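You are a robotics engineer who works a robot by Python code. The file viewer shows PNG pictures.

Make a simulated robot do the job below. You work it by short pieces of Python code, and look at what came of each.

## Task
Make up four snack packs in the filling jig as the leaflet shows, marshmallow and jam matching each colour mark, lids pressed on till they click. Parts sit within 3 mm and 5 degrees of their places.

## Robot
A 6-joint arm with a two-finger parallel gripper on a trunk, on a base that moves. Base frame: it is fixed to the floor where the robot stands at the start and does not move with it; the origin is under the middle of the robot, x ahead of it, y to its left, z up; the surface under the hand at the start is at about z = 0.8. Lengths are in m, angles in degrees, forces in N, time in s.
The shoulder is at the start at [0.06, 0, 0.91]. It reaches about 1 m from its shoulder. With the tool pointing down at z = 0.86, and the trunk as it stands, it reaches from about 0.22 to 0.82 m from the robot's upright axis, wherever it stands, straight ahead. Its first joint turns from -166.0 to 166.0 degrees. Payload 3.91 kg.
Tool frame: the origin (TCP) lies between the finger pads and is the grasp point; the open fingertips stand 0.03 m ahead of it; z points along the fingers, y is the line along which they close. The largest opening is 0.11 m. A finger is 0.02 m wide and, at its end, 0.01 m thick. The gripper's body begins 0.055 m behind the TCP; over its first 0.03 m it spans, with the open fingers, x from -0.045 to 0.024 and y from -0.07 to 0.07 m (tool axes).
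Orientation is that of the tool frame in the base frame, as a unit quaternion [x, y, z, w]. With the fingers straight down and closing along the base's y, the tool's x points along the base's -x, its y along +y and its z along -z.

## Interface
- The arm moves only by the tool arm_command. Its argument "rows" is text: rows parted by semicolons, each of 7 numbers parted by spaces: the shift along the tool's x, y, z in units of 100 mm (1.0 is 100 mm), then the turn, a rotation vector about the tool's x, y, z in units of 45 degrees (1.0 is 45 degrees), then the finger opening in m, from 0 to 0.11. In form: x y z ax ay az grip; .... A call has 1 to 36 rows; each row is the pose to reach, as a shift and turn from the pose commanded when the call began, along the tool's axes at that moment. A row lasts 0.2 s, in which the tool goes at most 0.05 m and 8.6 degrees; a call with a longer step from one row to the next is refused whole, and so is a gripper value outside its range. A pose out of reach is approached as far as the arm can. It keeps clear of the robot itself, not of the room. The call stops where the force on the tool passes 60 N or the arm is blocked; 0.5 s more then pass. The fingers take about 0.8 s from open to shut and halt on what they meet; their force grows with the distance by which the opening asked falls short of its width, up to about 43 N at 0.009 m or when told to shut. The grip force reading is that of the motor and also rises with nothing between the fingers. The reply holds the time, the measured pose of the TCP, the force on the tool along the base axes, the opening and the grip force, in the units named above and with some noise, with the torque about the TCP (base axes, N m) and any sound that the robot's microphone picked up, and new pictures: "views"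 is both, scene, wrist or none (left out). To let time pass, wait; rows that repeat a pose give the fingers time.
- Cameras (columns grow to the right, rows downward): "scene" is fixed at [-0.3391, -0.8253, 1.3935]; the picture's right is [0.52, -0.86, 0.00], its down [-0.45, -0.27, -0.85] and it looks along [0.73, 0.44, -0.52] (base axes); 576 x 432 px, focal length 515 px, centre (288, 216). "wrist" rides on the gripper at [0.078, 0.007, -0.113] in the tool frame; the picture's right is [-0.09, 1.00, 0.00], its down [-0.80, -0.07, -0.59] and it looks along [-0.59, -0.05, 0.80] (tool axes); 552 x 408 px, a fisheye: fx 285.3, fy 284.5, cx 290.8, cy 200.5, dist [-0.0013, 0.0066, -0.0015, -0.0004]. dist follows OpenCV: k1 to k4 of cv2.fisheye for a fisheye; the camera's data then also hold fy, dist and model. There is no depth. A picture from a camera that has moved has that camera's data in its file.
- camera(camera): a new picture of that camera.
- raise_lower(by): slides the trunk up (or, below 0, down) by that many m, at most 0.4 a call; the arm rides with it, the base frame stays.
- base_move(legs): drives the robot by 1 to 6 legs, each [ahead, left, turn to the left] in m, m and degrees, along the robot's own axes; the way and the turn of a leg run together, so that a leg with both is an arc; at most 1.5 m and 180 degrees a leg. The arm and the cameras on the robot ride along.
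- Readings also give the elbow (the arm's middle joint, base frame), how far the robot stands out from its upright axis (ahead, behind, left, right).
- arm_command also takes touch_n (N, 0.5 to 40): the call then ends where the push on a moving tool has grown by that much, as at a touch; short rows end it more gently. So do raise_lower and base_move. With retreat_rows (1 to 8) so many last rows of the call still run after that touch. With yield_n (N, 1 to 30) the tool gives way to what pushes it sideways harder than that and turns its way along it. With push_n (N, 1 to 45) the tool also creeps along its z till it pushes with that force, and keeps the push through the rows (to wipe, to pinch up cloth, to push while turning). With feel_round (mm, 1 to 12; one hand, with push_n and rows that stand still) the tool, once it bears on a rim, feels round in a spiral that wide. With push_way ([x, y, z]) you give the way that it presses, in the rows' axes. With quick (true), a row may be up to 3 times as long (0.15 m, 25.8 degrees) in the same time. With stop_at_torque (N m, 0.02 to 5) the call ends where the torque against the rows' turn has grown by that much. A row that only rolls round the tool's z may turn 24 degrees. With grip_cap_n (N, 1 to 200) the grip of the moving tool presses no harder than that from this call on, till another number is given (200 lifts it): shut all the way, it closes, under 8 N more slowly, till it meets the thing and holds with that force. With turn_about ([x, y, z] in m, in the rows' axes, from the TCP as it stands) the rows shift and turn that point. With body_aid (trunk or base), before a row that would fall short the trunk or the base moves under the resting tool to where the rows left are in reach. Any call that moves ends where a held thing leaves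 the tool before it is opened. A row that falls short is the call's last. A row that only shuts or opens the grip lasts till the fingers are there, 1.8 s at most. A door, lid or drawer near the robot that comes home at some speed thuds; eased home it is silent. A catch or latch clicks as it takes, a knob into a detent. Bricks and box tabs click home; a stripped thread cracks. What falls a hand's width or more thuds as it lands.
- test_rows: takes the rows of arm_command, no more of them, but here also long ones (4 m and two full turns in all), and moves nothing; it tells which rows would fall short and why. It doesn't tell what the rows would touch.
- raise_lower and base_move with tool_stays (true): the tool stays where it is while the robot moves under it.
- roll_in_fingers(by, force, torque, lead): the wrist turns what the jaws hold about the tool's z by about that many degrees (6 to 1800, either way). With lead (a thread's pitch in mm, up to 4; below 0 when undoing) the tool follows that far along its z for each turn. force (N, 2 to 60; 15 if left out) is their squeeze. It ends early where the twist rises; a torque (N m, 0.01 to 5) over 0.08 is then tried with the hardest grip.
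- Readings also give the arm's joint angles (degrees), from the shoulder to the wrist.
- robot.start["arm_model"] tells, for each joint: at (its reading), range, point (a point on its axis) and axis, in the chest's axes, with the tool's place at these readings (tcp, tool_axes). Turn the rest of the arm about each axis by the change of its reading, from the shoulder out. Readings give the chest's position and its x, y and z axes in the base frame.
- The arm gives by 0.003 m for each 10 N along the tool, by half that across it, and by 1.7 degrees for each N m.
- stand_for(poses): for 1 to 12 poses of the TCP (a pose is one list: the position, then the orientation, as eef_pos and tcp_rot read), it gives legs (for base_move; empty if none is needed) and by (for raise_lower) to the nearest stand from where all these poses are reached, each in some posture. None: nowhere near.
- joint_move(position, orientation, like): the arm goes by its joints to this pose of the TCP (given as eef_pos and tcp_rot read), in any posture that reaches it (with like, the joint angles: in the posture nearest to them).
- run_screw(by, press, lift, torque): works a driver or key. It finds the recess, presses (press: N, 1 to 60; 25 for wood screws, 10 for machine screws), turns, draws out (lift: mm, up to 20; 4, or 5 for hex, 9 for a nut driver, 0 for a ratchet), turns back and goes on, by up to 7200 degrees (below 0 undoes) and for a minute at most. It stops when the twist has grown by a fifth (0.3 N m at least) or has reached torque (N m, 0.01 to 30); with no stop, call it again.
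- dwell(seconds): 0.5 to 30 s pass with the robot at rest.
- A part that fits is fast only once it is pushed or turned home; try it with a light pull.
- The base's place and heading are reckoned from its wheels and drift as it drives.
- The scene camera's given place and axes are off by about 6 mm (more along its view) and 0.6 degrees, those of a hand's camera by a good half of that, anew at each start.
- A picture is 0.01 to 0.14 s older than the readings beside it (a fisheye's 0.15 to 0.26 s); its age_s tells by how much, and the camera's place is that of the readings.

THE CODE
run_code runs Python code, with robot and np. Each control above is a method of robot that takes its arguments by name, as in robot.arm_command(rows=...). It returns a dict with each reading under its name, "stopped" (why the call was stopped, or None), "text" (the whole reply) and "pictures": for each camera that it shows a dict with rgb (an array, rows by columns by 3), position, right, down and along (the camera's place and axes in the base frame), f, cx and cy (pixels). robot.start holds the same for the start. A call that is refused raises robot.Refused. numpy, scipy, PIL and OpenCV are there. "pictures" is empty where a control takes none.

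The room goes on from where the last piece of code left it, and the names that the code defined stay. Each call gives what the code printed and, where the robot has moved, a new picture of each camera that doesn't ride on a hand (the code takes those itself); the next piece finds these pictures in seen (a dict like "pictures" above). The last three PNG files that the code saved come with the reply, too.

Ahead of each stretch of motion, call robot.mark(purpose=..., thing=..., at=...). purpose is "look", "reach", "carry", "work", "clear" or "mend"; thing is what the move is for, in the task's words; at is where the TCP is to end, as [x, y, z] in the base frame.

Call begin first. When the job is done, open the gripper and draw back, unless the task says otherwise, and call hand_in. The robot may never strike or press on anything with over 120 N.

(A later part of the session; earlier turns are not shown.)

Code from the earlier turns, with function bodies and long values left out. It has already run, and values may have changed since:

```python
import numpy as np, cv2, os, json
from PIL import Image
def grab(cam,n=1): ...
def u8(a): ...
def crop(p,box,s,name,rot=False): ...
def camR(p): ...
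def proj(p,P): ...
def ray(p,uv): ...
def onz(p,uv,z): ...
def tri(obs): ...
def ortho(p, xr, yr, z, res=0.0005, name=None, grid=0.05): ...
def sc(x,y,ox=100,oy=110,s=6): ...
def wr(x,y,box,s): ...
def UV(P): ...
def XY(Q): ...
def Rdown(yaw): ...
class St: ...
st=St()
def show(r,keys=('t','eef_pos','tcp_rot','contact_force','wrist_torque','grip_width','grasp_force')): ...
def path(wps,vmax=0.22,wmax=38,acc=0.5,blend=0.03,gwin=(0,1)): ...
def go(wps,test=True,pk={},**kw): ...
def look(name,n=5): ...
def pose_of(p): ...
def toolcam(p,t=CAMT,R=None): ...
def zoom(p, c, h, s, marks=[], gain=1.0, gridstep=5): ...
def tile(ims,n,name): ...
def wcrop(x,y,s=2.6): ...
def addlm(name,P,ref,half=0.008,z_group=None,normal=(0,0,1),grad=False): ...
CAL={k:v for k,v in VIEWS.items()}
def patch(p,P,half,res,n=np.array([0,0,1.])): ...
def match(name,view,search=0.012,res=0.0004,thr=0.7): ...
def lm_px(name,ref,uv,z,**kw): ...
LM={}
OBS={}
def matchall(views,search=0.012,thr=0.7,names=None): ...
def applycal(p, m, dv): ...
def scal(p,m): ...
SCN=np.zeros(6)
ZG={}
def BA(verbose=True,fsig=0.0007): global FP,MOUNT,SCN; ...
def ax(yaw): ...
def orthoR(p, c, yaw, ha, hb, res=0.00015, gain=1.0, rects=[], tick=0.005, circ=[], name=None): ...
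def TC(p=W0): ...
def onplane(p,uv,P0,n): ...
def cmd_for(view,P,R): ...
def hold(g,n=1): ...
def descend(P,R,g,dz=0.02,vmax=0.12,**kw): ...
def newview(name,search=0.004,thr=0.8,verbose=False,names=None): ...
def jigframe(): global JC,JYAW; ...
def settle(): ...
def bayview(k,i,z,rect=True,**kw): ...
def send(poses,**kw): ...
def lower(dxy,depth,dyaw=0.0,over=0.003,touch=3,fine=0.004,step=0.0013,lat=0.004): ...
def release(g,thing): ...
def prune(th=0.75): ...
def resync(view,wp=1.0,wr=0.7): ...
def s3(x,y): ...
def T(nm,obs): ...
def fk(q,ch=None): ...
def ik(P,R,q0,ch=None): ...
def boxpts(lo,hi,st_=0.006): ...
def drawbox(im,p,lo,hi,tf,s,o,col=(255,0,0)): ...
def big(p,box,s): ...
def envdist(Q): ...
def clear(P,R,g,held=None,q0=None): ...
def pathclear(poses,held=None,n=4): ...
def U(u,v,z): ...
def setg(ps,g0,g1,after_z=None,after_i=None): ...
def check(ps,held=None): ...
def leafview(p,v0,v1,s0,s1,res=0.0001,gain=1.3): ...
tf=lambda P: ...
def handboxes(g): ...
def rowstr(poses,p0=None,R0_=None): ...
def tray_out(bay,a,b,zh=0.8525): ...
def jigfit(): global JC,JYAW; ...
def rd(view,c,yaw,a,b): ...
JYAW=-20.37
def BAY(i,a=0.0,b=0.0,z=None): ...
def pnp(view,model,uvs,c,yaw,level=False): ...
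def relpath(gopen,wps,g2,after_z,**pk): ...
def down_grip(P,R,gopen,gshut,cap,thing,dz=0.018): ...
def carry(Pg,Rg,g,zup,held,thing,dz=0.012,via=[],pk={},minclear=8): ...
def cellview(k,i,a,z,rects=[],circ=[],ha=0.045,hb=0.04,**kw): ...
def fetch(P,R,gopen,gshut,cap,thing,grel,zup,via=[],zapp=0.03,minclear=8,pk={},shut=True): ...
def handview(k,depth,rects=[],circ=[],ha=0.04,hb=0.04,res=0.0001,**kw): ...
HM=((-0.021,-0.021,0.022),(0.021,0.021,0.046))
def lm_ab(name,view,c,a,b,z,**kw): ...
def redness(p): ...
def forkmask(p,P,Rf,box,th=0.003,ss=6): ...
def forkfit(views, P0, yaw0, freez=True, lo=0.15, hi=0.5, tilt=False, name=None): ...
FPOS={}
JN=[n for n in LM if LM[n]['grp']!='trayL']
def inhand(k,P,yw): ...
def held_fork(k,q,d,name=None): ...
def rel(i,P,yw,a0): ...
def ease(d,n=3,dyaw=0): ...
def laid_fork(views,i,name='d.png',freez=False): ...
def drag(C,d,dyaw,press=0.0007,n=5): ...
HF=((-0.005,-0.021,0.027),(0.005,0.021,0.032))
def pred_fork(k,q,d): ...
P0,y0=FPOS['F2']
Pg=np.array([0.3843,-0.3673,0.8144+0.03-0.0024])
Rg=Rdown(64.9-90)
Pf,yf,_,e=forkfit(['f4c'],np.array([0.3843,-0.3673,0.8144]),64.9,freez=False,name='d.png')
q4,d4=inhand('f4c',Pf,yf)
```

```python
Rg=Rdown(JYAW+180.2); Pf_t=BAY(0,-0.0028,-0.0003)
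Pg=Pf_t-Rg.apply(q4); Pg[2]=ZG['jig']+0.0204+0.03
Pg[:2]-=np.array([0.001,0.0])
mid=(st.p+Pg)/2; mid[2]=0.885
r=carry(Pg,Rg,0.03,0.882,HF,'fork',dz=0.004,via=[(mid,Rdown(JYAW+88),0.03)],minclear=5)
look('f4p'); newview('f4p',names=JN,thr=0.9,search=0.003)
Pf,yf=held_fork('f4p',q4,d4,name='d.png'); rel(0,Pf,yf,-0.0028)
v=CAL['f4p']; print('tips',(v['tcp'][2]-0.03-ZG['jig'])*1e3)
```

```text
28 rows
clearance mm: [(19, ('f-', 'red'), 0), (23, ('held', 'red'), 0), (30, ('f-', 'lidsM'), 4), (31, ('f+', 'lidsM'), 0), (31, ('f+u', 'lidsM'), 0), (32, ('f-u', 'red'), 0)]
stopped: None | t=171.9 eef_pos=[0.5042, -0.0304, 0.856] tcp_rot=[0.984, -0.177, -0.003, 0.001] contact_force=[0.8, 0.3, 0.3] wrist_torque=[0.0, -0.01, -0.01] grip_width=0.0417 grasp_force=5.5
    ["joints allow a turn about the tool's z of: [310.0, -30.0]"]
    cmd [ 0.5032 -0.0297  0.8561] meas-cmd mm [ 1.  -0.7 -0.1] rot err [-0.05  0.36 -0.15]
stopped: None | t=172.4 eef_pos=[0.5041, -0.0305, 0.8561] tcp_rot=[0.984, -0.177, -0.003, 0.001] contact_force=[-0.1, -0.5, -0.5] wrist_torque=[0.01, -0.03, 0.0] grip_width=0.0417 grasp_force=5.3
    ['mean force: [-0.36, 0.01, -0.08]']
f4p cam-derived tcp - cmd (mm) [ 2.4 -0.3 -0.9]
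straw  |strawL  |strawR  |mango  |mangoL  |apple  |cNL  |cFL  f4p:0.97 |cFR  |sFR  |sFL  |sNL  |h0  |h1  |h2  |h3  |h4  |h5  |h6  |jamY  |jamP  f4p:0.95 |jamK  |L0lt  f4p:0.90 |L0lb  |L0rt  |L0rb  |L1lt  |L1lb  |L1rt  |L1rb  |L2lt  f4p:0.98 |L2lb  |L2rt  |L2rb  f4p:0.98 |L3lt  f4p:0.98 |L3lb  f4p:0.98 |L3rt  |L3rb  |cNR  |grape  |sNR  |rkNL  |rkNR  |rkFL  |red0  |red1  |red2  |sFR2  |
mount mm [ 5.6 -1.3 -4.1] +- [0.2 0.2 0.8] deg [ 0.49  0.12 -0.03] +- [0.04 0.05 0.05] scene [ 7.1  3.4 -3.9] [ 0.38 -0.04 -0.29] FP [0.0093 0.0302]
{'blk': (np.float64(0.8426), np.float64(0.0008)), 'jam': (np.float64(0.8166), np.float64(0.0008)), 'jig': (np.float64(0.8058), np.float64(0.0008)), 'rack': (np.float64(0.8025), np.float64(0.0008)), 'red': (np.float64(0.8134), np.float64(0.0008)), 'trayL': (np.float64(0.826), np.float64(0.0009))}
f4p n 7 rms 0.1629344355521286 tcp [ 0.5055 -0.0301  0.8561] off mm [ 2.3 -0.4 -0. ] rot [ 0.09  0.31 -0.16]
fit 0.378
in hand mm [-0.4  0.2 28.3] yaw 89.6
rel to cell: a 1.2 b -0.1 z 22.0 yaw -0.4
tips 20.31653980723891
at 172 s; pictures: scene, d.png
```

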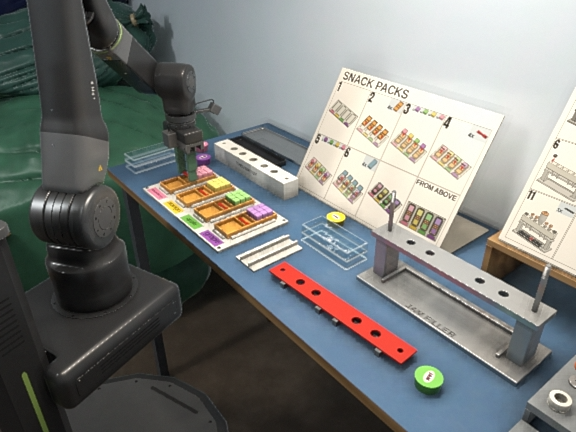

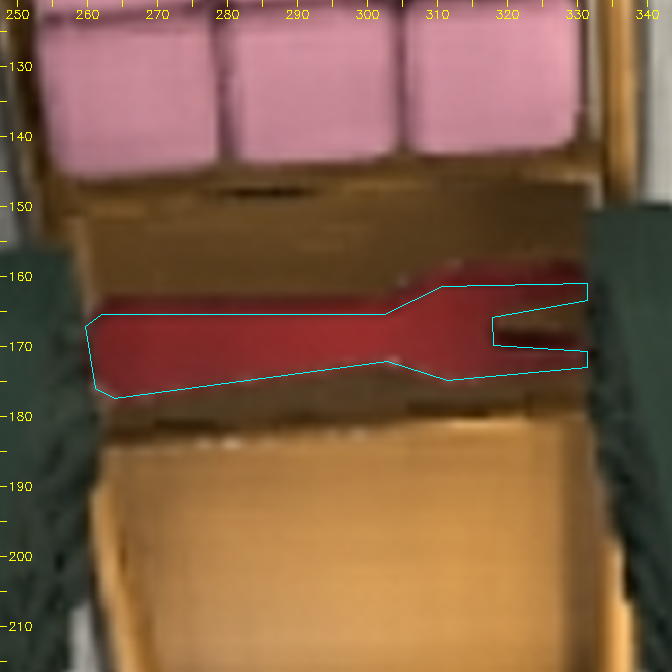

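```python
ea,eb=ax(JYAW); d=-0.0012*ea+0.0000*eb-np.array([0,0,0.0036])
robot.mark(purpose='carry',thing='fork',at=[float(x) for x in (st.p+d)])
r=send(ease(d,n=4,dyaw=0.3),touch_n=4,grip_cap_n=1.5)
robot.mark(purpose='clear',thing='fork',at=[float(x) for x in st.p])
r=send(hold(0.046)); settle()
look('f4e'); newview('f4e',names=JN,thr=0.9,search=0.003)
print(laid_fork(['f4e'],0))
Image.fromarray(u8(cv2.resize(CAL['f4e']['rgb'].astype(np.float32),None,fx=2,fy=2,interpolation=cv2.INTER_CUBIC))).save('w.png')
```

```text
stopped: None | t=173.4 eef_pos=[0.5047, -0.029, 0.8529] tcp_rot=[0.984, -0.177, -0.003, 0.001] contact_force=[0.8, -0.9, -1.1] wrist_torque=[0.01, 0.0, -0.05] grip_width=0.0419 grasp_force=5.0
    ["joints allow a turn about the tool's z of: [310.0, -30.0]"]
    cmd [ 0.5021 -0.0293  0.8525] meas-cmd mm [2.6 0.3 0.4] rot err [-0.05  0.36 -0.45]
stopped: None | t=174.2 eef_pos=[0.5052, -0.0288, 0.8525] tcp_rot=[0.985, -0.173, -0.002, 0.002] contact_force=[0.6, 0.0, 0.1] wrist_torque=[0.01, 0.0, 0.0] grip_width=0.0453 grasp_force=0.1
    ['mean force: [-0.24, 0.09, 0.1]', "joints allow a turn about the tool's z of: [310.0, -30.0]"]
    cmd [ 0.5021 -0.0293  0.8525] meas-cmd mm [ 3.1  0.5 -0. ] rot err [-0.19  0.27  0.02]
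stopped: None | t=174.7 eef_pos=[0.5051, -0.0288, 0.8525] tcp_rot=[0.985, -0.173, -0.002, 0.002] contact_force=[-0.8, -0.5, -1.3] wrist_torque=[0.03, -0.02, 0.0] grip_width=0.0453 grasp_force=0.0
    ['mean force: [-0.17, -0.1, -0.01]']
f4e cam-derived tcp - cmd (mm) [ 4.1  0.8 -0.1]
straw  |strawL  |strawR  |mango  |mangoL  |apple  |cNL  |cFL  f4e:0.97 |cFR  |sFR  |sFL  |sNL  |h0  |h1  |h2  |h3  |h4  |h5  |h6  |jamY  |jamP  f4e:0.95 |jamK  |L0lt  |L0lb  |L0rt  |L0rb  |L1lt  |L1lb  |L1rt  |L1rb  |L2lt  |L2lb  |L2rt  |L2rb  f4e:0.97 |L3lt  f4e:0.98 |L3lb  f4e:0.97 |L3rt  |L3rb  |cNR  |grape  |sNR  |rkNL  |rkNR  |rkFL  |red0  |red1  |red2  |sFR2  |
mount mm [ 5.6 -1.3 -4.1] +- [0.2 0.2 0.8] deg [ 0.49  0.12 -0.03] +- [0.04 0.05 0.05] scene [ 7.   3.4 -3.9] [ 0.38 -0.04 -0.29] FP [0.0093 0.0302]
{'blk': (np.float64(0.8426), np.float64(0.0008)), 'jam': (np.float64(0.8166), np.float64(0.0008)), 'jig': (np.float64(0.8058), np.float64(0.0008)), 'rack': (np.float64(0.8025), np.float64(0.0008)), 'red': (np.float64(0.8134), np.float64(0.0008)), 'trayL': (np.float64(0.826), np.float64(0.0009))}
f4e n 5 rms 0.08300608337678506 tcp [ 0.5049 -0.0292  0.8524] off mm [ 2.8  0.1 -0.2] rot [0.03 0.43 0.05]
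fit 0.344
rel to cell: a 0.5 b 0.4 z 7.0 yaw 0.8
(np.float64(0.0004899639411063134), np.float64(0.0003823817992771848), np.float64(0.834423626062005))
at 175 s; pictures: scene, d.png, w.png
```

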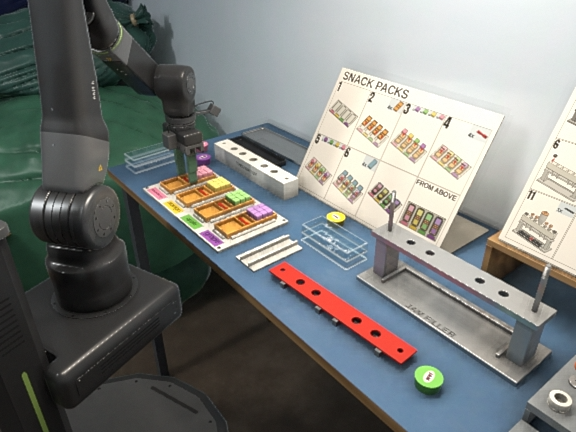

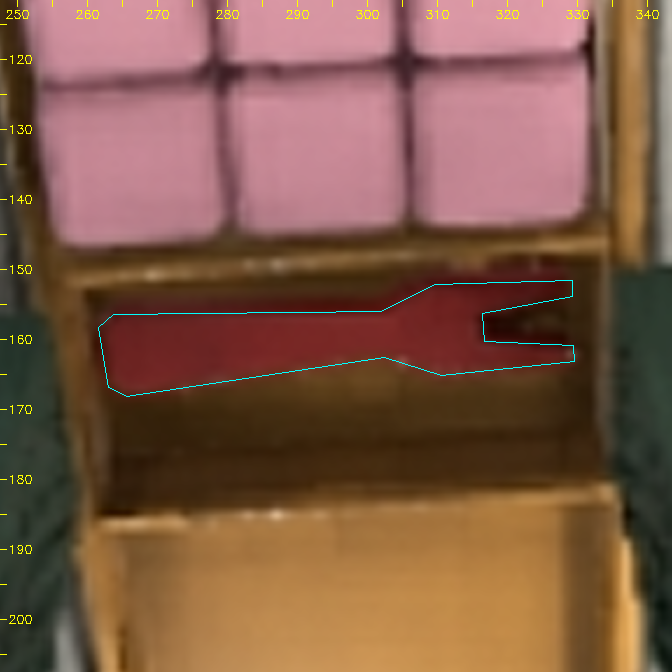

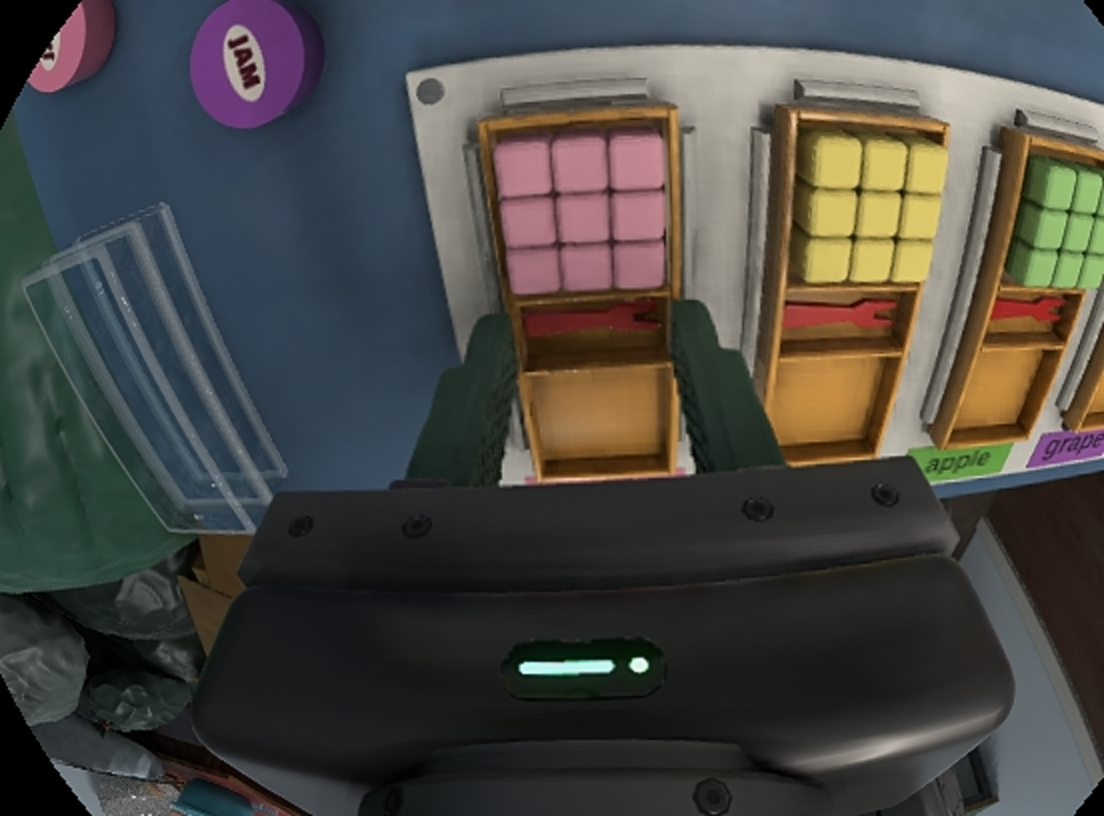

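```python
for k in ('jamK','jamP','jamY'): print(k,LM[k]['P'],UV(LM[k]['P']),[v for (n,v) in OBS if n==k])
def visible(P,m=25):
    out=[]
    for k,v in CAL.items():
        if k=='scene': continue
        uv=proj(v,np.array(P)); d=np.linalg.norm(v['position']-P)
        ang=np.degrees(np.arccos((np.array(P)-v['position'])@v['along']/d))
        if m<uv[0]<552-m and m<uv[1]<408-m and ang<62 and (uv[1]<225 or abs(uv[0]-290)>215): out.append((round(d,3),k,uv.round()))
    return sorted(out,key=lambda x:x[0])
for k in ('jamK','jamP','jamY'): print(k,visible(LM[k]['P'])[:8])
G=U(0.4435,-0.617,0.8166); print('green',visible(G))
```

```text
jamK [0.6886 0.0826 0.8166] [0.6178 0.3153 0.8166] ['w1', 'w0', 't2p', 't2e', 'm1h', 'm1c', 'm2p', 'm2e', 'f3p', 'f3e']
jamP [0.6239 0.0198 0.8166] [0.5787 0.234  0.8166] ['w1', 'w0', 't2p', 't2e', 'm1h', 'm2p', 'f2p', 'f3p', 'f3e', 'f4p', 'f4e']
jamY [ 0.5295 -0.4196  0.8167] [ 0.6419 -0.2109  0.8167] ['w1', 'w0', 't1h', 'scene', 't1p', 't1d', 't2a', 't2p', 't2e', 't4p', 't4e', 'm2p', 'm2e', 'f1m', 'f1n', 'f3p', 'f3e']
jamK [(np.float64(0.284), 'm1c', array([506., 243.])), (np.float64(0.313), 'm1h', array([479., 208.])), (np.float64(0.363), 'f3p', array([527., 259.])), (np.float64(0.499), 'w1', array([516., 164.])), (np.float64(0.504), 'w0', array([467., 216.]))]
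jamP [(np.float64(0.178), 'f4e', array([125.,  32.])), (np.float64(0.182), 'f4p', array([128.,  35.])), (np.float64(0.223), 'm2e', array([417., 223.])), (np.float64(0.233), 'm2p', array([411., 214.])), (np.float64(0.436), 'w1', array([497., 125.])), (np.float64(0.438), 'w0', array([444., 186.]))]
jamY [(np.float64(0.222), 't4e', array([35., 56.])), (np.float64(0.227), 't4p', array([42., 54.])), (np.float64(0.245), 'f1m', array([27., 70.])), (np.float64(0.36), 'w1', array([153.,  72.])), (np.float64(0.417), 'w0', array([129., 152.])), (np.float64(0.443), 'm2e', array([ 34., 274.])), (np.float64(0.449), 'm2p', array([ 39., 268.])), (np.float64(0.458), 't1d', array([ 46., 293.]))]
green [(np.float64(0.386), 'r2', array([ 71., 300.])), (np.float64(0.387), 'r3', array([ 71., 298.]))]
at 175 s; pictures: none, as the robot has not moved
```

```python
ims=[]
for k,vs in (('jamK',['m1c','m1h','w0']),('jamP',['f4e','m2e','w0']),('jamY',['t4e','f1m','w1'])):
    for v in vs:
        im=orthoR(CAL[v],LM[k]['P'],JYAW,0.035,0.035,res=0.0002,circ=[(0,0,0.02)]); cv2.putText(im,k+' '+v,(30,340),0,0.5,(255,255,255),1); ims.append(im)
tile(ims,3,'d.png')
```

```text
at 175 s; pictures: d.png
```

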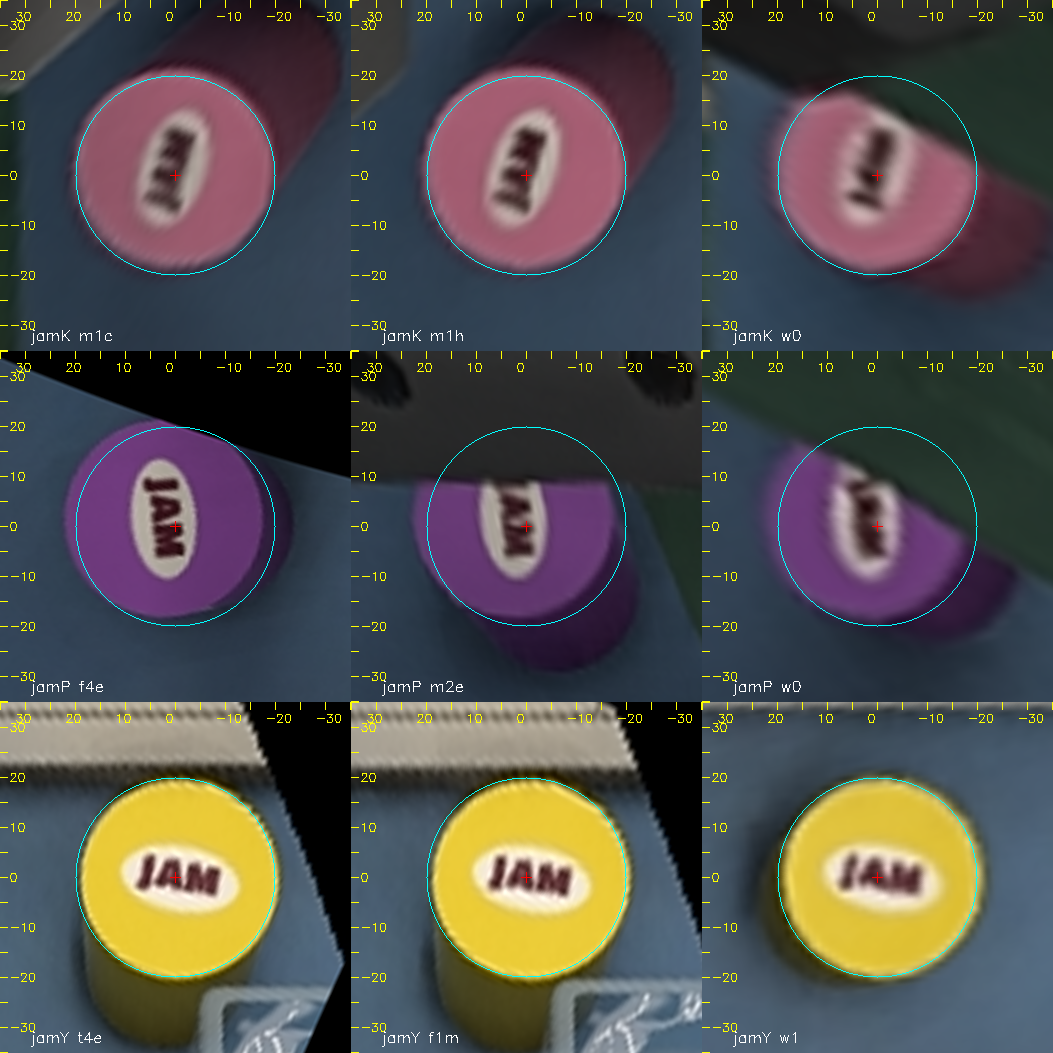

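```python
for k in ('r0','r1','r2','r3','t3p','t4p','f1h','f4c'):
    print(k,CAL[k]['position'],CAL[k]['along'])
a=leafview(CAL['r0'],-0.445,-0.015,0.0,0.31,res=0.0004); b=leafview(CAL['r2'],-0.445,-0.015,0.0,0.31,res=0.0004)
Image.fromarray(a).save('a.png'); Image.fromarray(b).save('b.png')
S=scal(grab('scene',8),SCN); Image.fromarray(leafview(S,-0.445,-0.015,0.0,0.31,res=0.0004,gain=1.0)).save('c.png')
```

```text
r0 [ 0.5385 -0.5681  1.1153] [-0.2581 -0.5282 -0.809 ]
r1 [ 0.5481 -0.6234  0.9668] [-0.2597 -0.532  -0.8059]
r2 [ 0.5475 -0.6213  0.9506] [-0.2601 -0.5344 -0.8042]
r3 [ 0.5483 -0.6221  0.9522] [-0.2615 -0.5337 -0.8042]
t3p [ 0.4123 -0.2653  0.9691] [ 0.2599  0.5331 -0.805 ]
t4p [ 0.3816 -0.3416  0.9706] [ 0.2601  0.5308 -0.8066]
f1h [ 0.2593 -0.3178  0.9898] [ 0.537  -0.2441 -0.8075]
f4c [ 0.3116 -0.327   0.9598] [ 0.5081 -0.3052 -0.8054]
at 175 s; pictures: a.png, b.png, c.png
```

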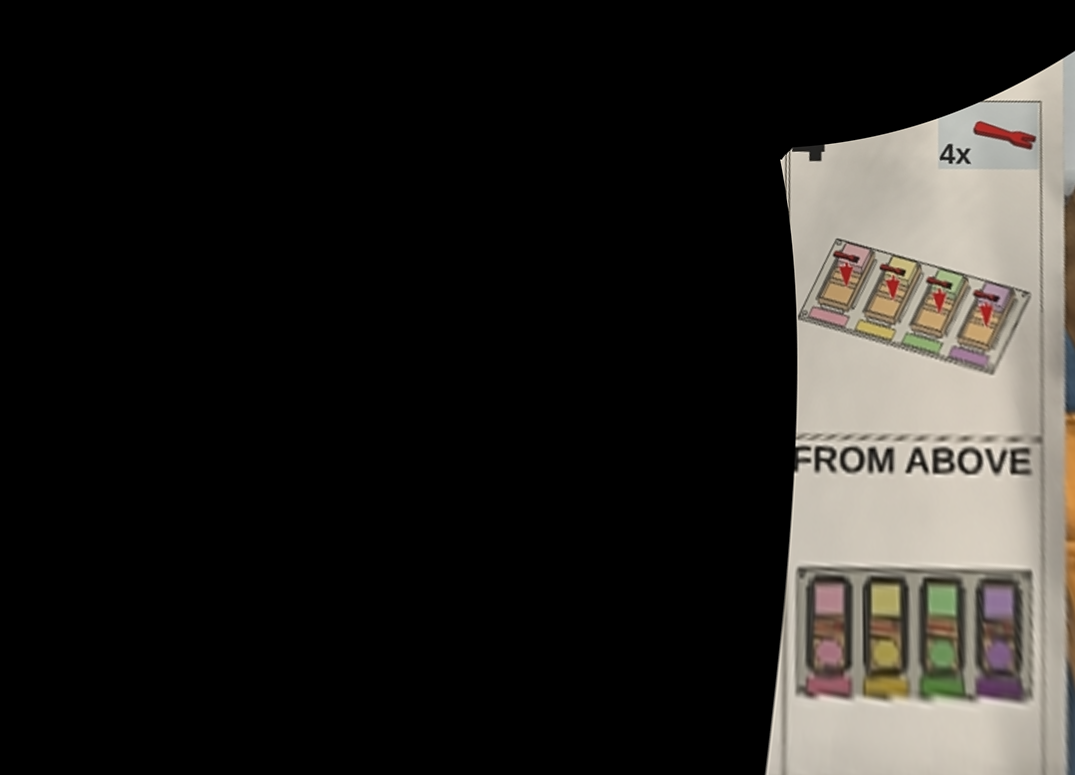

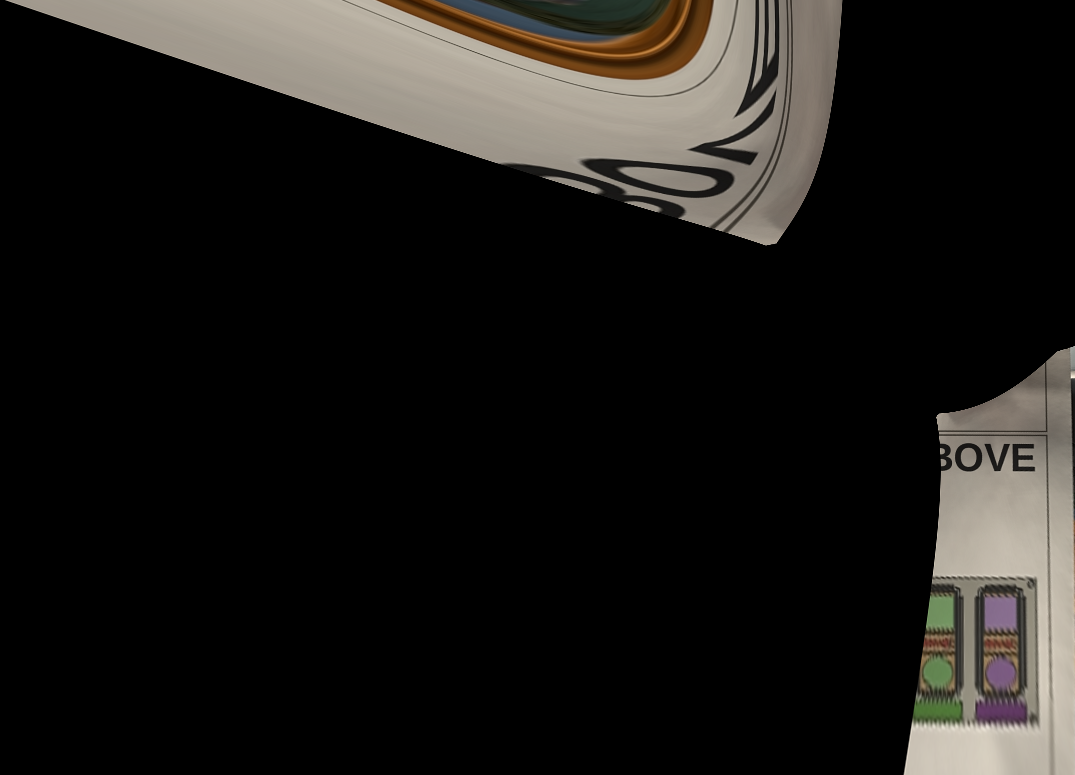

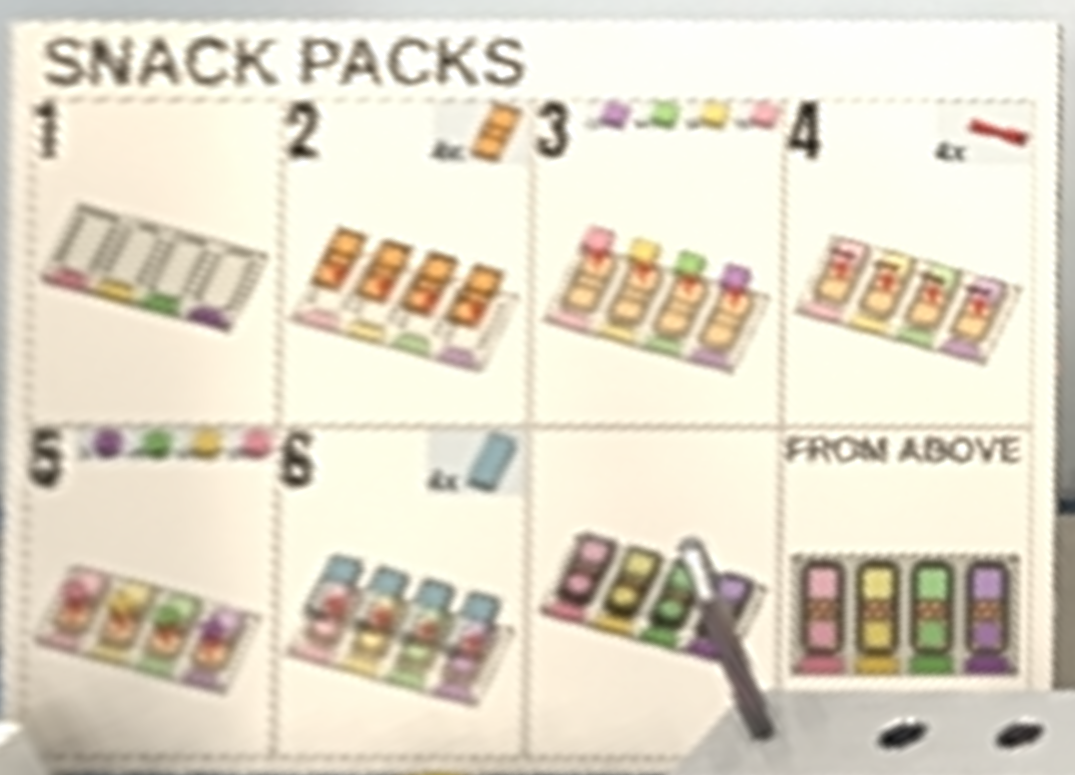

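```python
def potfit(k,P0,name=None,rr=0.0155,n=3):
    v=CAL[k]; P=np.array(P0,float); res=0.0002; ea,eb=ax(JYAW)
    for it in range(n):
        A=np.arange(0.02,-0.02-1e-9,-res); Q=P+A[:,None,None]*ea+A[None,:,None]*eb; uv=proj(v,Q).astype(np.float32)
        im=cv2.remap(v['rgb'].astype(np.float32),uv[...,0],uv[...,1],cv2.INTER_CUBIC)
        aa,bb=np.meshgrid(A,A,indexing='ij'); rad=np.hypot(aa,bb)
        col=np.median(im[(rad>0.0135)&(rad<0.017)],0); j=int(np.argmin(col))
        ch=im[...,j]; w=np.percentile(ch[rad<rr],95); m=((ch>(col[j]+w)/2)&(rad<rr)).astype(np.uint8)
        pts=cv2.findNonZero(m); hull=cv2.convexHull(pts); mm=np.zeros_like(m); cv2.fillConvexPoly(mm,hull,1); mm=mm>0
        ca,cb=aa[mm].mean(),bb[mm].mean(); P=P+ca*ea+cb*eb
    X=np.c_[aa[mm]-ca,bb[mm]-cb]; w_,V_=np.linalg.eigh(X.T@X/len(X)); d=V_[:,1]; ang=np.degrees(np.arctan2(d[1],d[0]))
    if name: orthoR(v,P,JYAW,0.035,0.035,res=0.0001,circ=[(0,0,0.0198)],name=name)
    return P,ang,np.round(4*np.sqrt(w_)*1e3,1)
for k,vs in (('jamK',['m1c','m1h']),('jamP',['f4e','f4p']),('jamY',['t4e','f1m','w1'])):
    for v in vs: print(k,v,potfit(v,LM[k]['P']))
G=U(0.4435,-0.617,0.8166)
CAL['sc2']=S
ims=[orthoR(CAL[v],G,JYAW,0.035,0.035,res=0.0002,circ=[(0,0,0.02)]) for v in ('r0','r1','r2','r3','sc2','scene')]; del CAL['sc2']
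tile(ims,3,'d.png')
```

```text
jamK m1c (array([0.6901, 0.0824, 0.8166]), np.float64(162.11568879998043), array([13.1, 24. ]))
jamK m1h (array([0.6902, 0.0825, 0.8166]), np.float64(161.72862059857417), array([13.2, 24.3]))
jamP f4e (array([0.6261, 0.0215, 0.8166]), np.float64(-174.6979631018996), array([13. , 23.8]))
jamP f4p (array([0.6261, 0.0215, 0.8166]), np.float64(-174.77055237630134), array([13. , 23.9]))
jamY t4e (array([ 0.529 , -0.4204,  0.8167]), np.float64(80.04356397841418), array([13.2, 23.8]))
jamY f1m (array([ 0.5288, -0.4205,  0.8167]), np.float64(80.26883665018244), array([13.3, 23.8]))
jamY w1 (array([ 0.5291, -0.4205,  0.8167]), np.float64(80.15721638351623), array([13.4, 24. ]))
at 175 s; pictures: d.png
```

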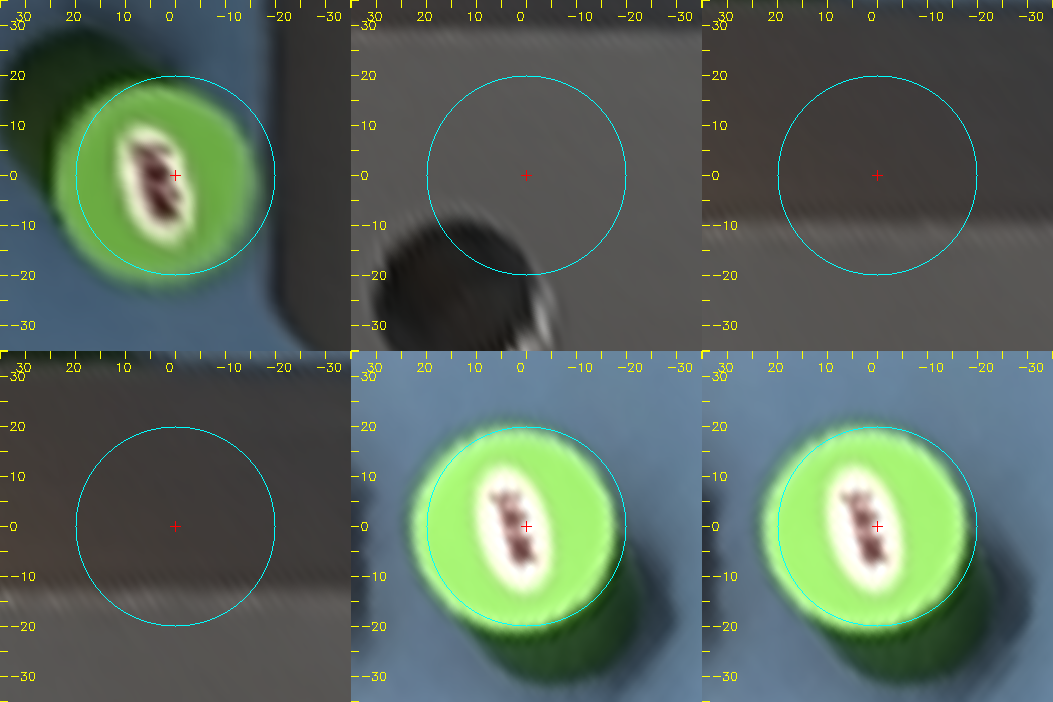

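```python
POT={'K':np.array([0.6901,0.0824,0.8166]),'P':np.array([0.6261,0.0215,0.8166]),'Y':np.array([0.529,-0.4204,0.8166])}
POT['G']=(potfit('scene',G+0.003*ax(JYAW)[1])[0]+potfit('r0',G+0.003*ax(JYAW)[1])[0])/2; print(POT['G'],potfit('scene',POT['G']),potfit('r0',POT['G']))
JN=[n for n in JN if n!='jamK']
Pg=POT['K']+[-0.001,0,0.03-0.0045]; Rg=Rdown(JYAW+152)
r=fetch(Pg,Rg,0.056,0.03,12,'pink jam pot',0.046,0.884,zapp=0.028,minclear=6)
look('j1c'); newview('j1c',names=JN,thr=0.9,search=0.003)
Pp,ang,sz=potfit('j1c',POT['K'],name='d.png'); print(Pp,ang,sz); qj,dj=inhand('j1c',Pp,ang+JYAW)
```

```text
[ 0.2032 -0.7287  0.8166] (array([ 0.2035, -0.7296,  0.8166]), np.float64(-165.64168395849632), array([14.1, 25.3])) (array([ 0.2029, -0.7279,  0.8166]), np.float64(-162.65602429676105), array([13.9, 24.4]))
13 rows
clearance mm: [(14, ('f+', 'block'), 10), (14, ('f+u', 'block'), 11), (34, ('f-', 'block'), 7), (46, ('f-u', 'block'), 8), (54, ('body', 'block'), 12), (61, ('f-', 'black'), 11)]
stopped: None | t=180.1 eef_pos=[0.6899, 0.0822, 0.8413] tcp_rot=[0.911, -0.412, -0.002, 0.001] contact_force=[-0.8, 0.6, 0.6] wrist_torque=[-0.03, -0.04, -0.01] grip_width=0.038 grasp_force=7.5
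    ['mean force: [0.11, 0.03, -0.04]', "joints allow a turn about the tool's z of: [280.0, -60.0]"]
    cmd [0.6891 0.0824 0.8421] meas-cmd mm [ 0.8 -0.2 -0.8] rot err [-0.01  0.26 -0.22]
j1c cam-derived tcp - cmd (mm) [ 3.2 -1.2 -1.6]
straw  |strawL  |strawR  |mango  |mangoL  |apple  |cNL  |cFL  j1c:0.93 |cFR  |sFR  |sFL  |sNL  |h0  j1c:0.98 |h1  j1c:0.99 |h2  |h3  |h4  |h5  |h6  |jamY  |jamP  j1c:0.96 |L0lt  j1c:0.93 |L0lb  |L0rt  |L0rb  |L1lt  |L1lb  |L1rt  |L1rb  |L2lt  |L2lb  |L2rt  |L2rb  |L3lt  |L3lb  |L3rt  |L3rb  |cNR  |grape  |sNR  |rkNL  |rkNR  |rkFL  |red0  |red1  |red2  |sFR2  |
mount mm [ 5.6 -1.3 -4. ] +- [0.2 0.2 0.8] deg [ 0.49  0.11 -0.02] +- [0.04 0.04 0.05] scene [ 7.   3.4 -4.1] [ 0.39 -0.05 -0.3 ] FP [0.0093 0.0302]
{'blk': (np.float64(0.8426), np.float64(0.0008)), 'jam': (np.float64(0.8166), np.float64(0.0008)), 'jig': (np.float64(0.8057), np.float64(0.0008)), 'rack': (np.float64(0.8025), np.float64(0.0008)), 'red': (np.float64(0.8133), np.float64(0.0008)), 'trayL': (np.float64(0.826), np.float64(0.0009))}
j1c n 5 rms 0.18201291566155267 tcp [0.6921 0.082  0.8414] off mm [ 3.  -0.4 -0.7] rot [ 0.05  0.26 -0.28]
[0.6913 0.0828 0.8166] 161.1536893234412 [12.9 24.1]
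in hand mm [-1.   0.  24.8] yaw 9.4
at 180 s; pictures: scene, d.png
```

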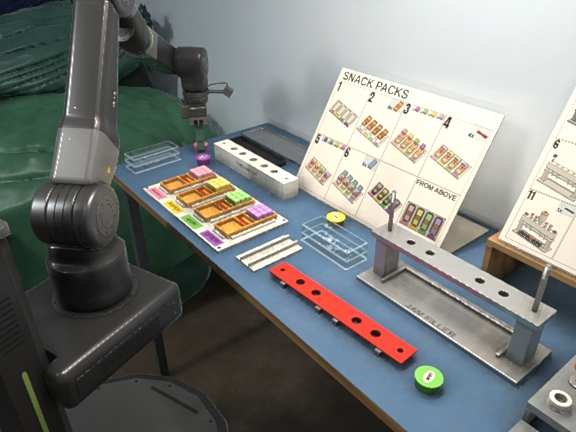

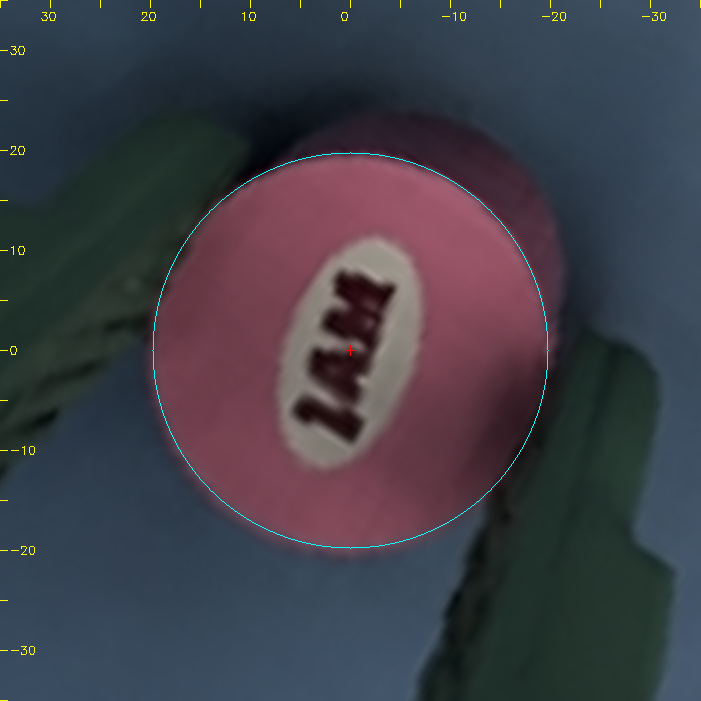

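```python
TOFF=np.array([[0,-0.0003],[-0.0008,-0.0003],[-0.0003,0.0001],[0.0004,-0.0014]])
def pot_hover(i,q,yawrel,thing,name,zup=0.888,via=[],minclear=6,off=(0.001,0)):
    Rg=Rdown(JYAW+yawrel); Pt=BAY(i,-0.039+TOFF[i,0],TOFF[i,1],ZG['jig']+0.0365)
    Pg=Pt-Rg.apply(q); Pg[:2]-=off
    carry(Pg,Rg,0.03,zup,HM,thing,dz=0.0135,via=via,minclear=minclear)
    look(name); v=newview(name,names=JN,thr=0.9,search=0.003)
    Pp,ang,sz=potfit(name,v['tcp']+v['Rt']@q); inhand(name,Pp,ang+JYAW)
    ea,eb=ax(JYAW); D=Pp-BAY(i,-0.039+TOFF[i,0],TOFF[i,1]); print('pot rel cell a %.1f b %.1f top %.1f label %.1f'%(D@ea*1e3,D@eb*1e3,D[2]*1e3,ang),sz)
    orthoR(v,BAY(i,TOFF[i,0],TOFF[i,1],ZG['jig']+0.013),JYAW,0.075,0.045,res=0.00015,rects=[(-0.064,0.064,-0.026,0.026),(-0.0615,-0.0165,-0.0235,0.0235)],name='d.png')
    return D@ea,D@eb
da,db=pot_hover(0,qj,80.8,'pink jam pot','j1p')
```

```text
14 rows
clearance mm: [(6, ('held', 'block'), 2), (14, ('f+u', 'block'), 0), (15, ('f+', 'block'), 0), (28, ('f-', 'block'), 3), (44, ('f-u', 'block'), 0), (49, ('held', 'black'), 0)]
stopped: None | t=183.9 eef_pos=[0.4714, -0.0178, 0.8674] tcp_rot=[-0.502, 0.865, 0.0, -0.003] contact_force=[0.2, -0.8, -0.9] wrist_torque=[-0.03, 0.02, -0.02] grip_width=0.038 grasp_force=7.6
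    ["joints allow a turn about the tool's z of: [210.0, -130.0]"]
    cmd [ 0.4683 -0.018   0.867 ] meas-cmd mm [3.1 0.2 0.4] rot err [-0.17  0.3  -0.1 ]
stopped: None | t=184.4 eef_pos=[0.4713, -0.0178, 0.8674] tcp_rot=[-0.502, 0.865, 0.0, -0.003] contact_force=[0.2, 0.5, -0.3] wrist_torque=[-0.01, 0.04, 0.05] grip_width=0.038 grasp_force=7.4
    ['mean force: [0.34, 0.22, 0.13]']
j1p cam-derived tcp - cmd (mm) [ 3.7 -0.   0.9]
straw  |strawL  |strawR  j1p:0.97 |mango  |mangoL  j1p:0.97 |apple  |cNL  j1p:0.95 |cFL  j1p:0.95 |cFR  |sFR  |sFL  |sNL  |h0  |h1  j1p:0.99 |h2  j1p:0.98 |h3  |h4  j1p:0.99 |h5  |h6  |jamY  |jamP  |L0lt  |L0lb  j1p:0.97 |L0rt  j1p:0.99 |L0rb  j1p:0.99 |L1lt  j1p:0.98 |L1lb  j1p:0.98 |L1rt  |L1rb  |L2lt  |L2lb  |L2rt  |L2rb  |L3lt  |L3lb  |L3rt  |L3rb  |cNR  |grape  |sNR  |rkNL  |rkNR  |rkFL  |red0  |red1  |red2  |sFR2  |
mount mm [ 5.6 -1.3 -4.1] +- [0.2 0.2 0.8] deg [ 0.49  0.11 -0.02] +- [0.03 0.04 0.05] scene [ 6.9  3.5 -4. ] [ 0.39 -0.05 -0.3 ] FP [0.0093 0.0302]
{'blk': (np.float64(0.8426), np.float64(0.0008)), 'jam': (np.float64(0.8166), np.float64(0.0008)), 'jig': (np.float64(0.8058), np.float64(0.0008)), 'rack': (np.float64(0.8025), np.float64(0.0008)), 'red': (np.float64(0.8134), np.float64(0.0008)), 'trayL': (np.float64(0.826), np.float64(0.0009))}
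j1p n 12 rms 0.1388847037915158 tcp [ 0.4708 -0.019   0.8676] off mm [ 2.5 -0.9  0.6] rot [-0.17  0.17  0.02]
in hand mm [-1.   0.1 24.8] yaw 10.1
pot rel cell a 1.7 b -0.4 top 37.1 label 90.9 [13.1 24. ]
at 184 s; pictures: scene, d.png
```

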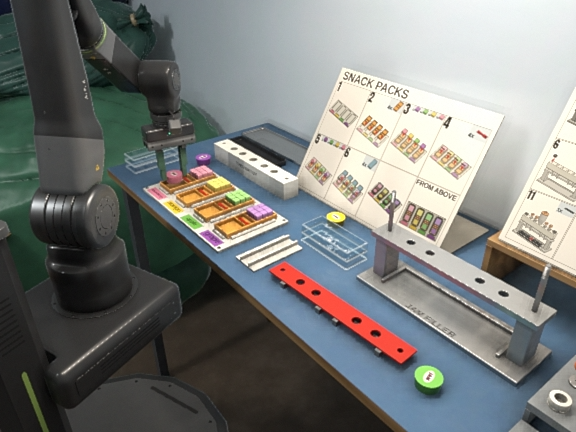

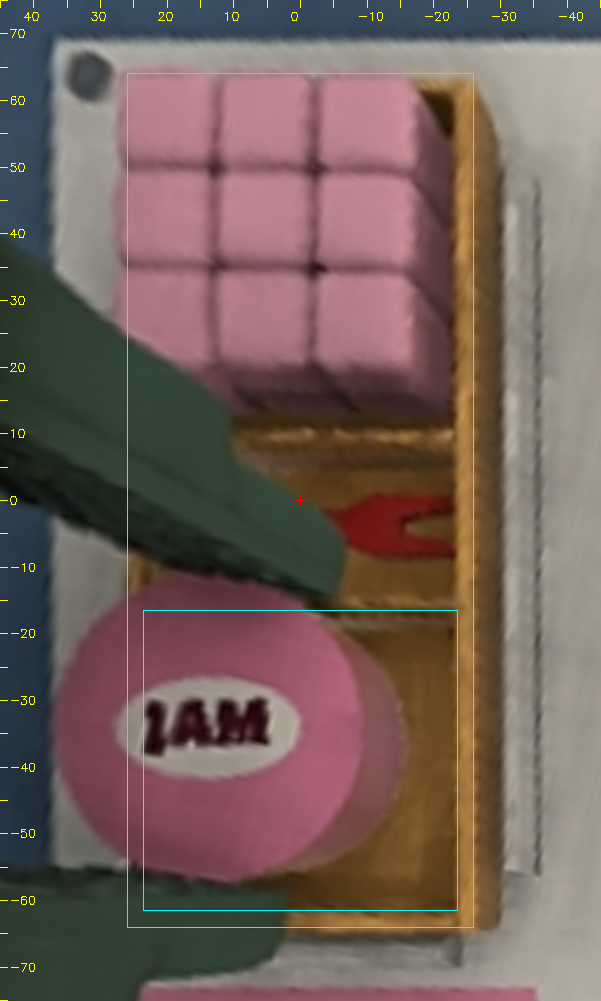

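```python
ea,eb=ax(JYAW); dxy=-(da+0.0004)*ea-db*eb
robot.mark(purpose='carry',thing='pink jam pot',at=[float(x) for x in st.p+dxy-[0,0,0.0141]])
z0=st.p[2]; r=lower(dxy,0.0141,dyaw=-0.9,touch=3)
print('sank',(z0-st.p[2])*1e3)
look('j1e'); v=newview('j1e',names=JN,thr=0.9,search=0.003)
def pot_report(name,i,q,free=False):
    v=CAL[name]; P0=v['tcp']+v['Rt']@q
    if free: P0[2]=ZG['jig']+0.023
    Pp,ang,sz=potfit(name,P0); inhand(name,Pp,ang+JYAW)
    ea,eb=ax(JYAW); D=Pp-BAY(i,-0.039+TOFF[i,0],TOFF[i,1]); print('pot rel cell a %.1f b %.1f top %.1f label %.1f'%(D@ea*1e3,D@eb*1e3,D[2]*1e3,ang),sz)
    orthoR(v,BAY(i,TOFF[i,0],TOFF[i,1],ZG['jig']+0.013),JYAW,0.075,0.045,res=0.00015,rects=[(-0.064,0.064,-0.026,0.026),(-0.0615,-0.0165,-0.0235,0.0235)],name='d.png')
pot_report('j1e',0,qj)
```

```text
stopped: stopped in row 8: the force on the tool changed by as much as was asked; the commanded pose now lies on the row's line, as far along as the tool got | t=186.6 eef_pos=[0.4697, -0.0159, 0.853] tcp_rot=[-0.496, 0.868, -0.001, -0.003] contact_force=[0.4, 0.0, 0.6] wrist_torque=[0.0, -0.02, -0.02] grip_width=0.038 grasp_force=7.6
    ["joints allow a turn about the tool's z of: [210.0, -130.0]", "stopped in row 8: the force on the tool changed by as much as was asked; the commanded pose now lies on the row's line, as far along as the tool got"]
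    cmd [ 0.4665 -0.0169  0.8526] meas-cmd mm [3.2 1.  0.4] rot err [-0.27  0.24  0.03]
sank 14.399999999999968
j1e cam-derived tcp - cmd (mm) [ 1.2 -0.5  0.7]
straw  |strawL  |strawR  j1e:0.97 |mango  |mangoL  j1e:0.98 |apple  |cNL  j1e:0.95 |cFL  j1e:0.94 |cFR  |sFR  |sFL  |sNL  |h0  |h1  j1e:0.99 |h2  j1e:0.98 |h3  |h4  |h5  |h6  |jamY  |jamP  |L0lt  |L0lb  j1e:0.97 |L0rt  j1e:0.99 |L0rb  j1e:0.98 |L1lt  j1e:0.98 |L1lb  j1e:0.98 |L1rt  |L1rb  |L2lt  |L2lb  |L2rt  |L2rb  |L3lt  |L3lb  |L3rt  |L3rb  |cNR  |grape  |sNR  |rkNL  |rkNR  |rkFL  |red0  |red1  |red2  |sFR2  |
mount mm [ 5.7 -1.3 -4.1] +- [0.2 0.2 0.8] deg [ 0.49  0.11 -0.02] +- [0.03 0.04 0.05] scene [ 6.9  3.4 -3.9] [ 0.39 -0.04 -0.3 ] FP [0.0093 0.0302]
{'blk': (np.float64(0.8426), np.float64(0.0008)), 'jam': (np.float64(0.8166), np.float64(0.0008)), 'jig': (np.float64(0.8058), np.float64(0.0008)), 'rack': (np.float64(0.8025), np.float64(0.0008)), 'red': (np.float64(0.8134), np.float64(0.0008)), 'trayL': (np.float64(0.826), np.float64(0.0009))}
j1e n 11 rms 0.06687799007749354 tcp [ 0.4681 -0.0178  0.8529] off mm [ 1.6 -0.9  0.3] rot [-0.11  0.15  0.09]
in hand mm [-1.   0.  24.8] yaw 10.1
pot rel cell a -1.2 b -0.3 top 22.3 label 90.1 [13.1 24.1]
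at 187 s; pictures: scene, d.png
```

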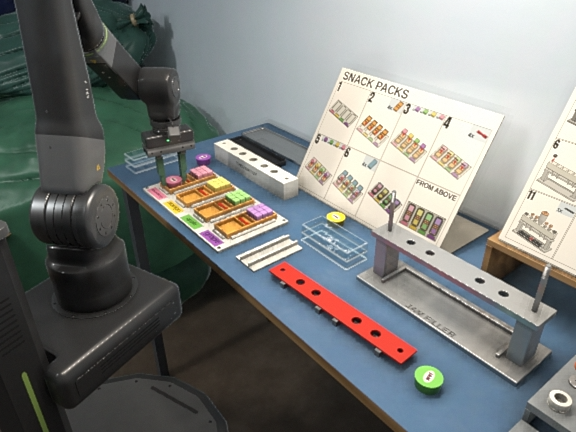

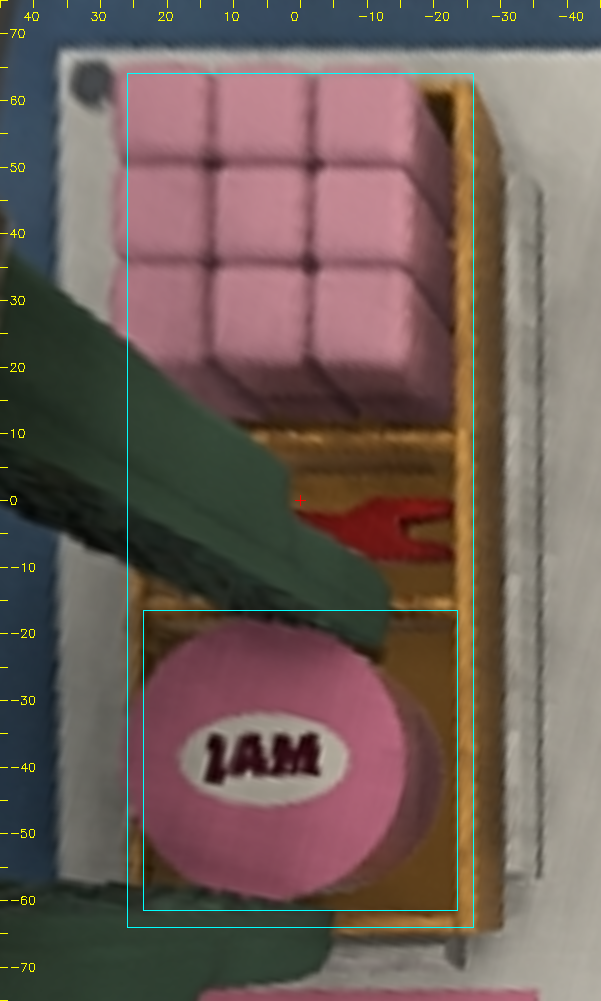

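```python
JN=[n for n in JN if n!='jamP']
Pg=POT['P']+[-0.0015,0,0.03-0.0048]; Rg=Rdown(JYAW+10)
r=fetch(Pg,Rg,0.056,0.03,12,'purple jam pot',0.05,0.884,zapp=0.028,minclear=6)
look('j2c'); newview('j2c',names=JN,thr=0.9,search=0.003)
Pp,ang,sz=potfit('j2c',POT['P'],name='d.png'); print(Pp,ang,sz); qj,dj=inhand('j2c',Pp,ang+JYAW)
```

```text
16 rows
clearance mm: [(31, ('f-u', 'block'), 14), (32, ('f-', 'block'), 13), (43, ('f+', 'block'), 13), (43, ('f+u', 'block'), 14), (54, ('bump', 'block'), 15), (55, ('body', 'block'), 15)]
stopped: None | t=192.1 eef_pos=[0.6266, 0.0225, 0.8407] tcp_rot=[0.092, 0.996, -0.001, -0.004] contact_force=[1.0, -0.6, 1.6] wrist_torque=[0.0, -0.02, 0.02] grip_width=0.0382 grasp_force=10.8
    ['mean force: [0.15, -0.16, 0.0]', "joints allow a turn about the tool's z of: [140.0, -200.0]"]
    cmd [0.6246 0.0215 0.8418] meas-cmd mm [ 2.   1.  -1.1] rot err [-0.07  0.47 -0.11]
j2c cam-derived tcp - cmd (mm) [ 2.2  0.4 -1.2]
straw  |strawL  |strawR  |mango  |mangoL  |apple  |cNL  |cFL  |cFR  |sFR  |sFL  |sNL  |h0  |h1  |h2  |h3  |h4  j2c:0.99 |h5  j2c:0.97 |h6  |jamY  |L0lt  |L0lb  |L0rt  |L0rb  |L1lt  |L1lb  |L1rt  |L1rb  |L2lt  |L2lb  |L2rt  |L2rb  |L3lt  |L3lb  |L3rt  |L3rb  |cNR  |grape  |sNR  |rkNL  |rkNR  |rkFL  |red0  |red1  |red2  |sFR2  |
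mount mm [ 5.7 -1.3 -4.1] +- [0.2 0.2 0.8] deg [ 0.49  0.11 -0.02] +- [0.03 0.04 0.05] scene [ 6.9  3.4 -3.9] [ 0.39 -0.04 -0.3 ] FP [0.0093 0.0302]
{'blk': (np.float64(0.8426), np.float64(0.0008)), 'jam': (np.float64(0.8166), np.float64(0.0008)), 'jig': (np.float64(0.8058), np.float64(0.0008)), 'rack': (np.float64(0.8025), np.float64(0.0008)), 'red': (np.float64(0.8134), np.float64(0.0008)), 'trayL': (np.float64(0.826), np.float64(0.0009))}
j2c n 2 rms 0.12071512074625518 tcp [0.626  0.0211 0.8407] off mm [ 1.4 -0.4 -1.1] rot [-0.31  0.35 -0.08]
[0.6252 0.0213 0.8166] -174.34523769432883 [12.9 23.8]
in hand mm [ 0.6  0.2 24.1] yaw 175.7
at 192 s; pictures: scene, d.png
```

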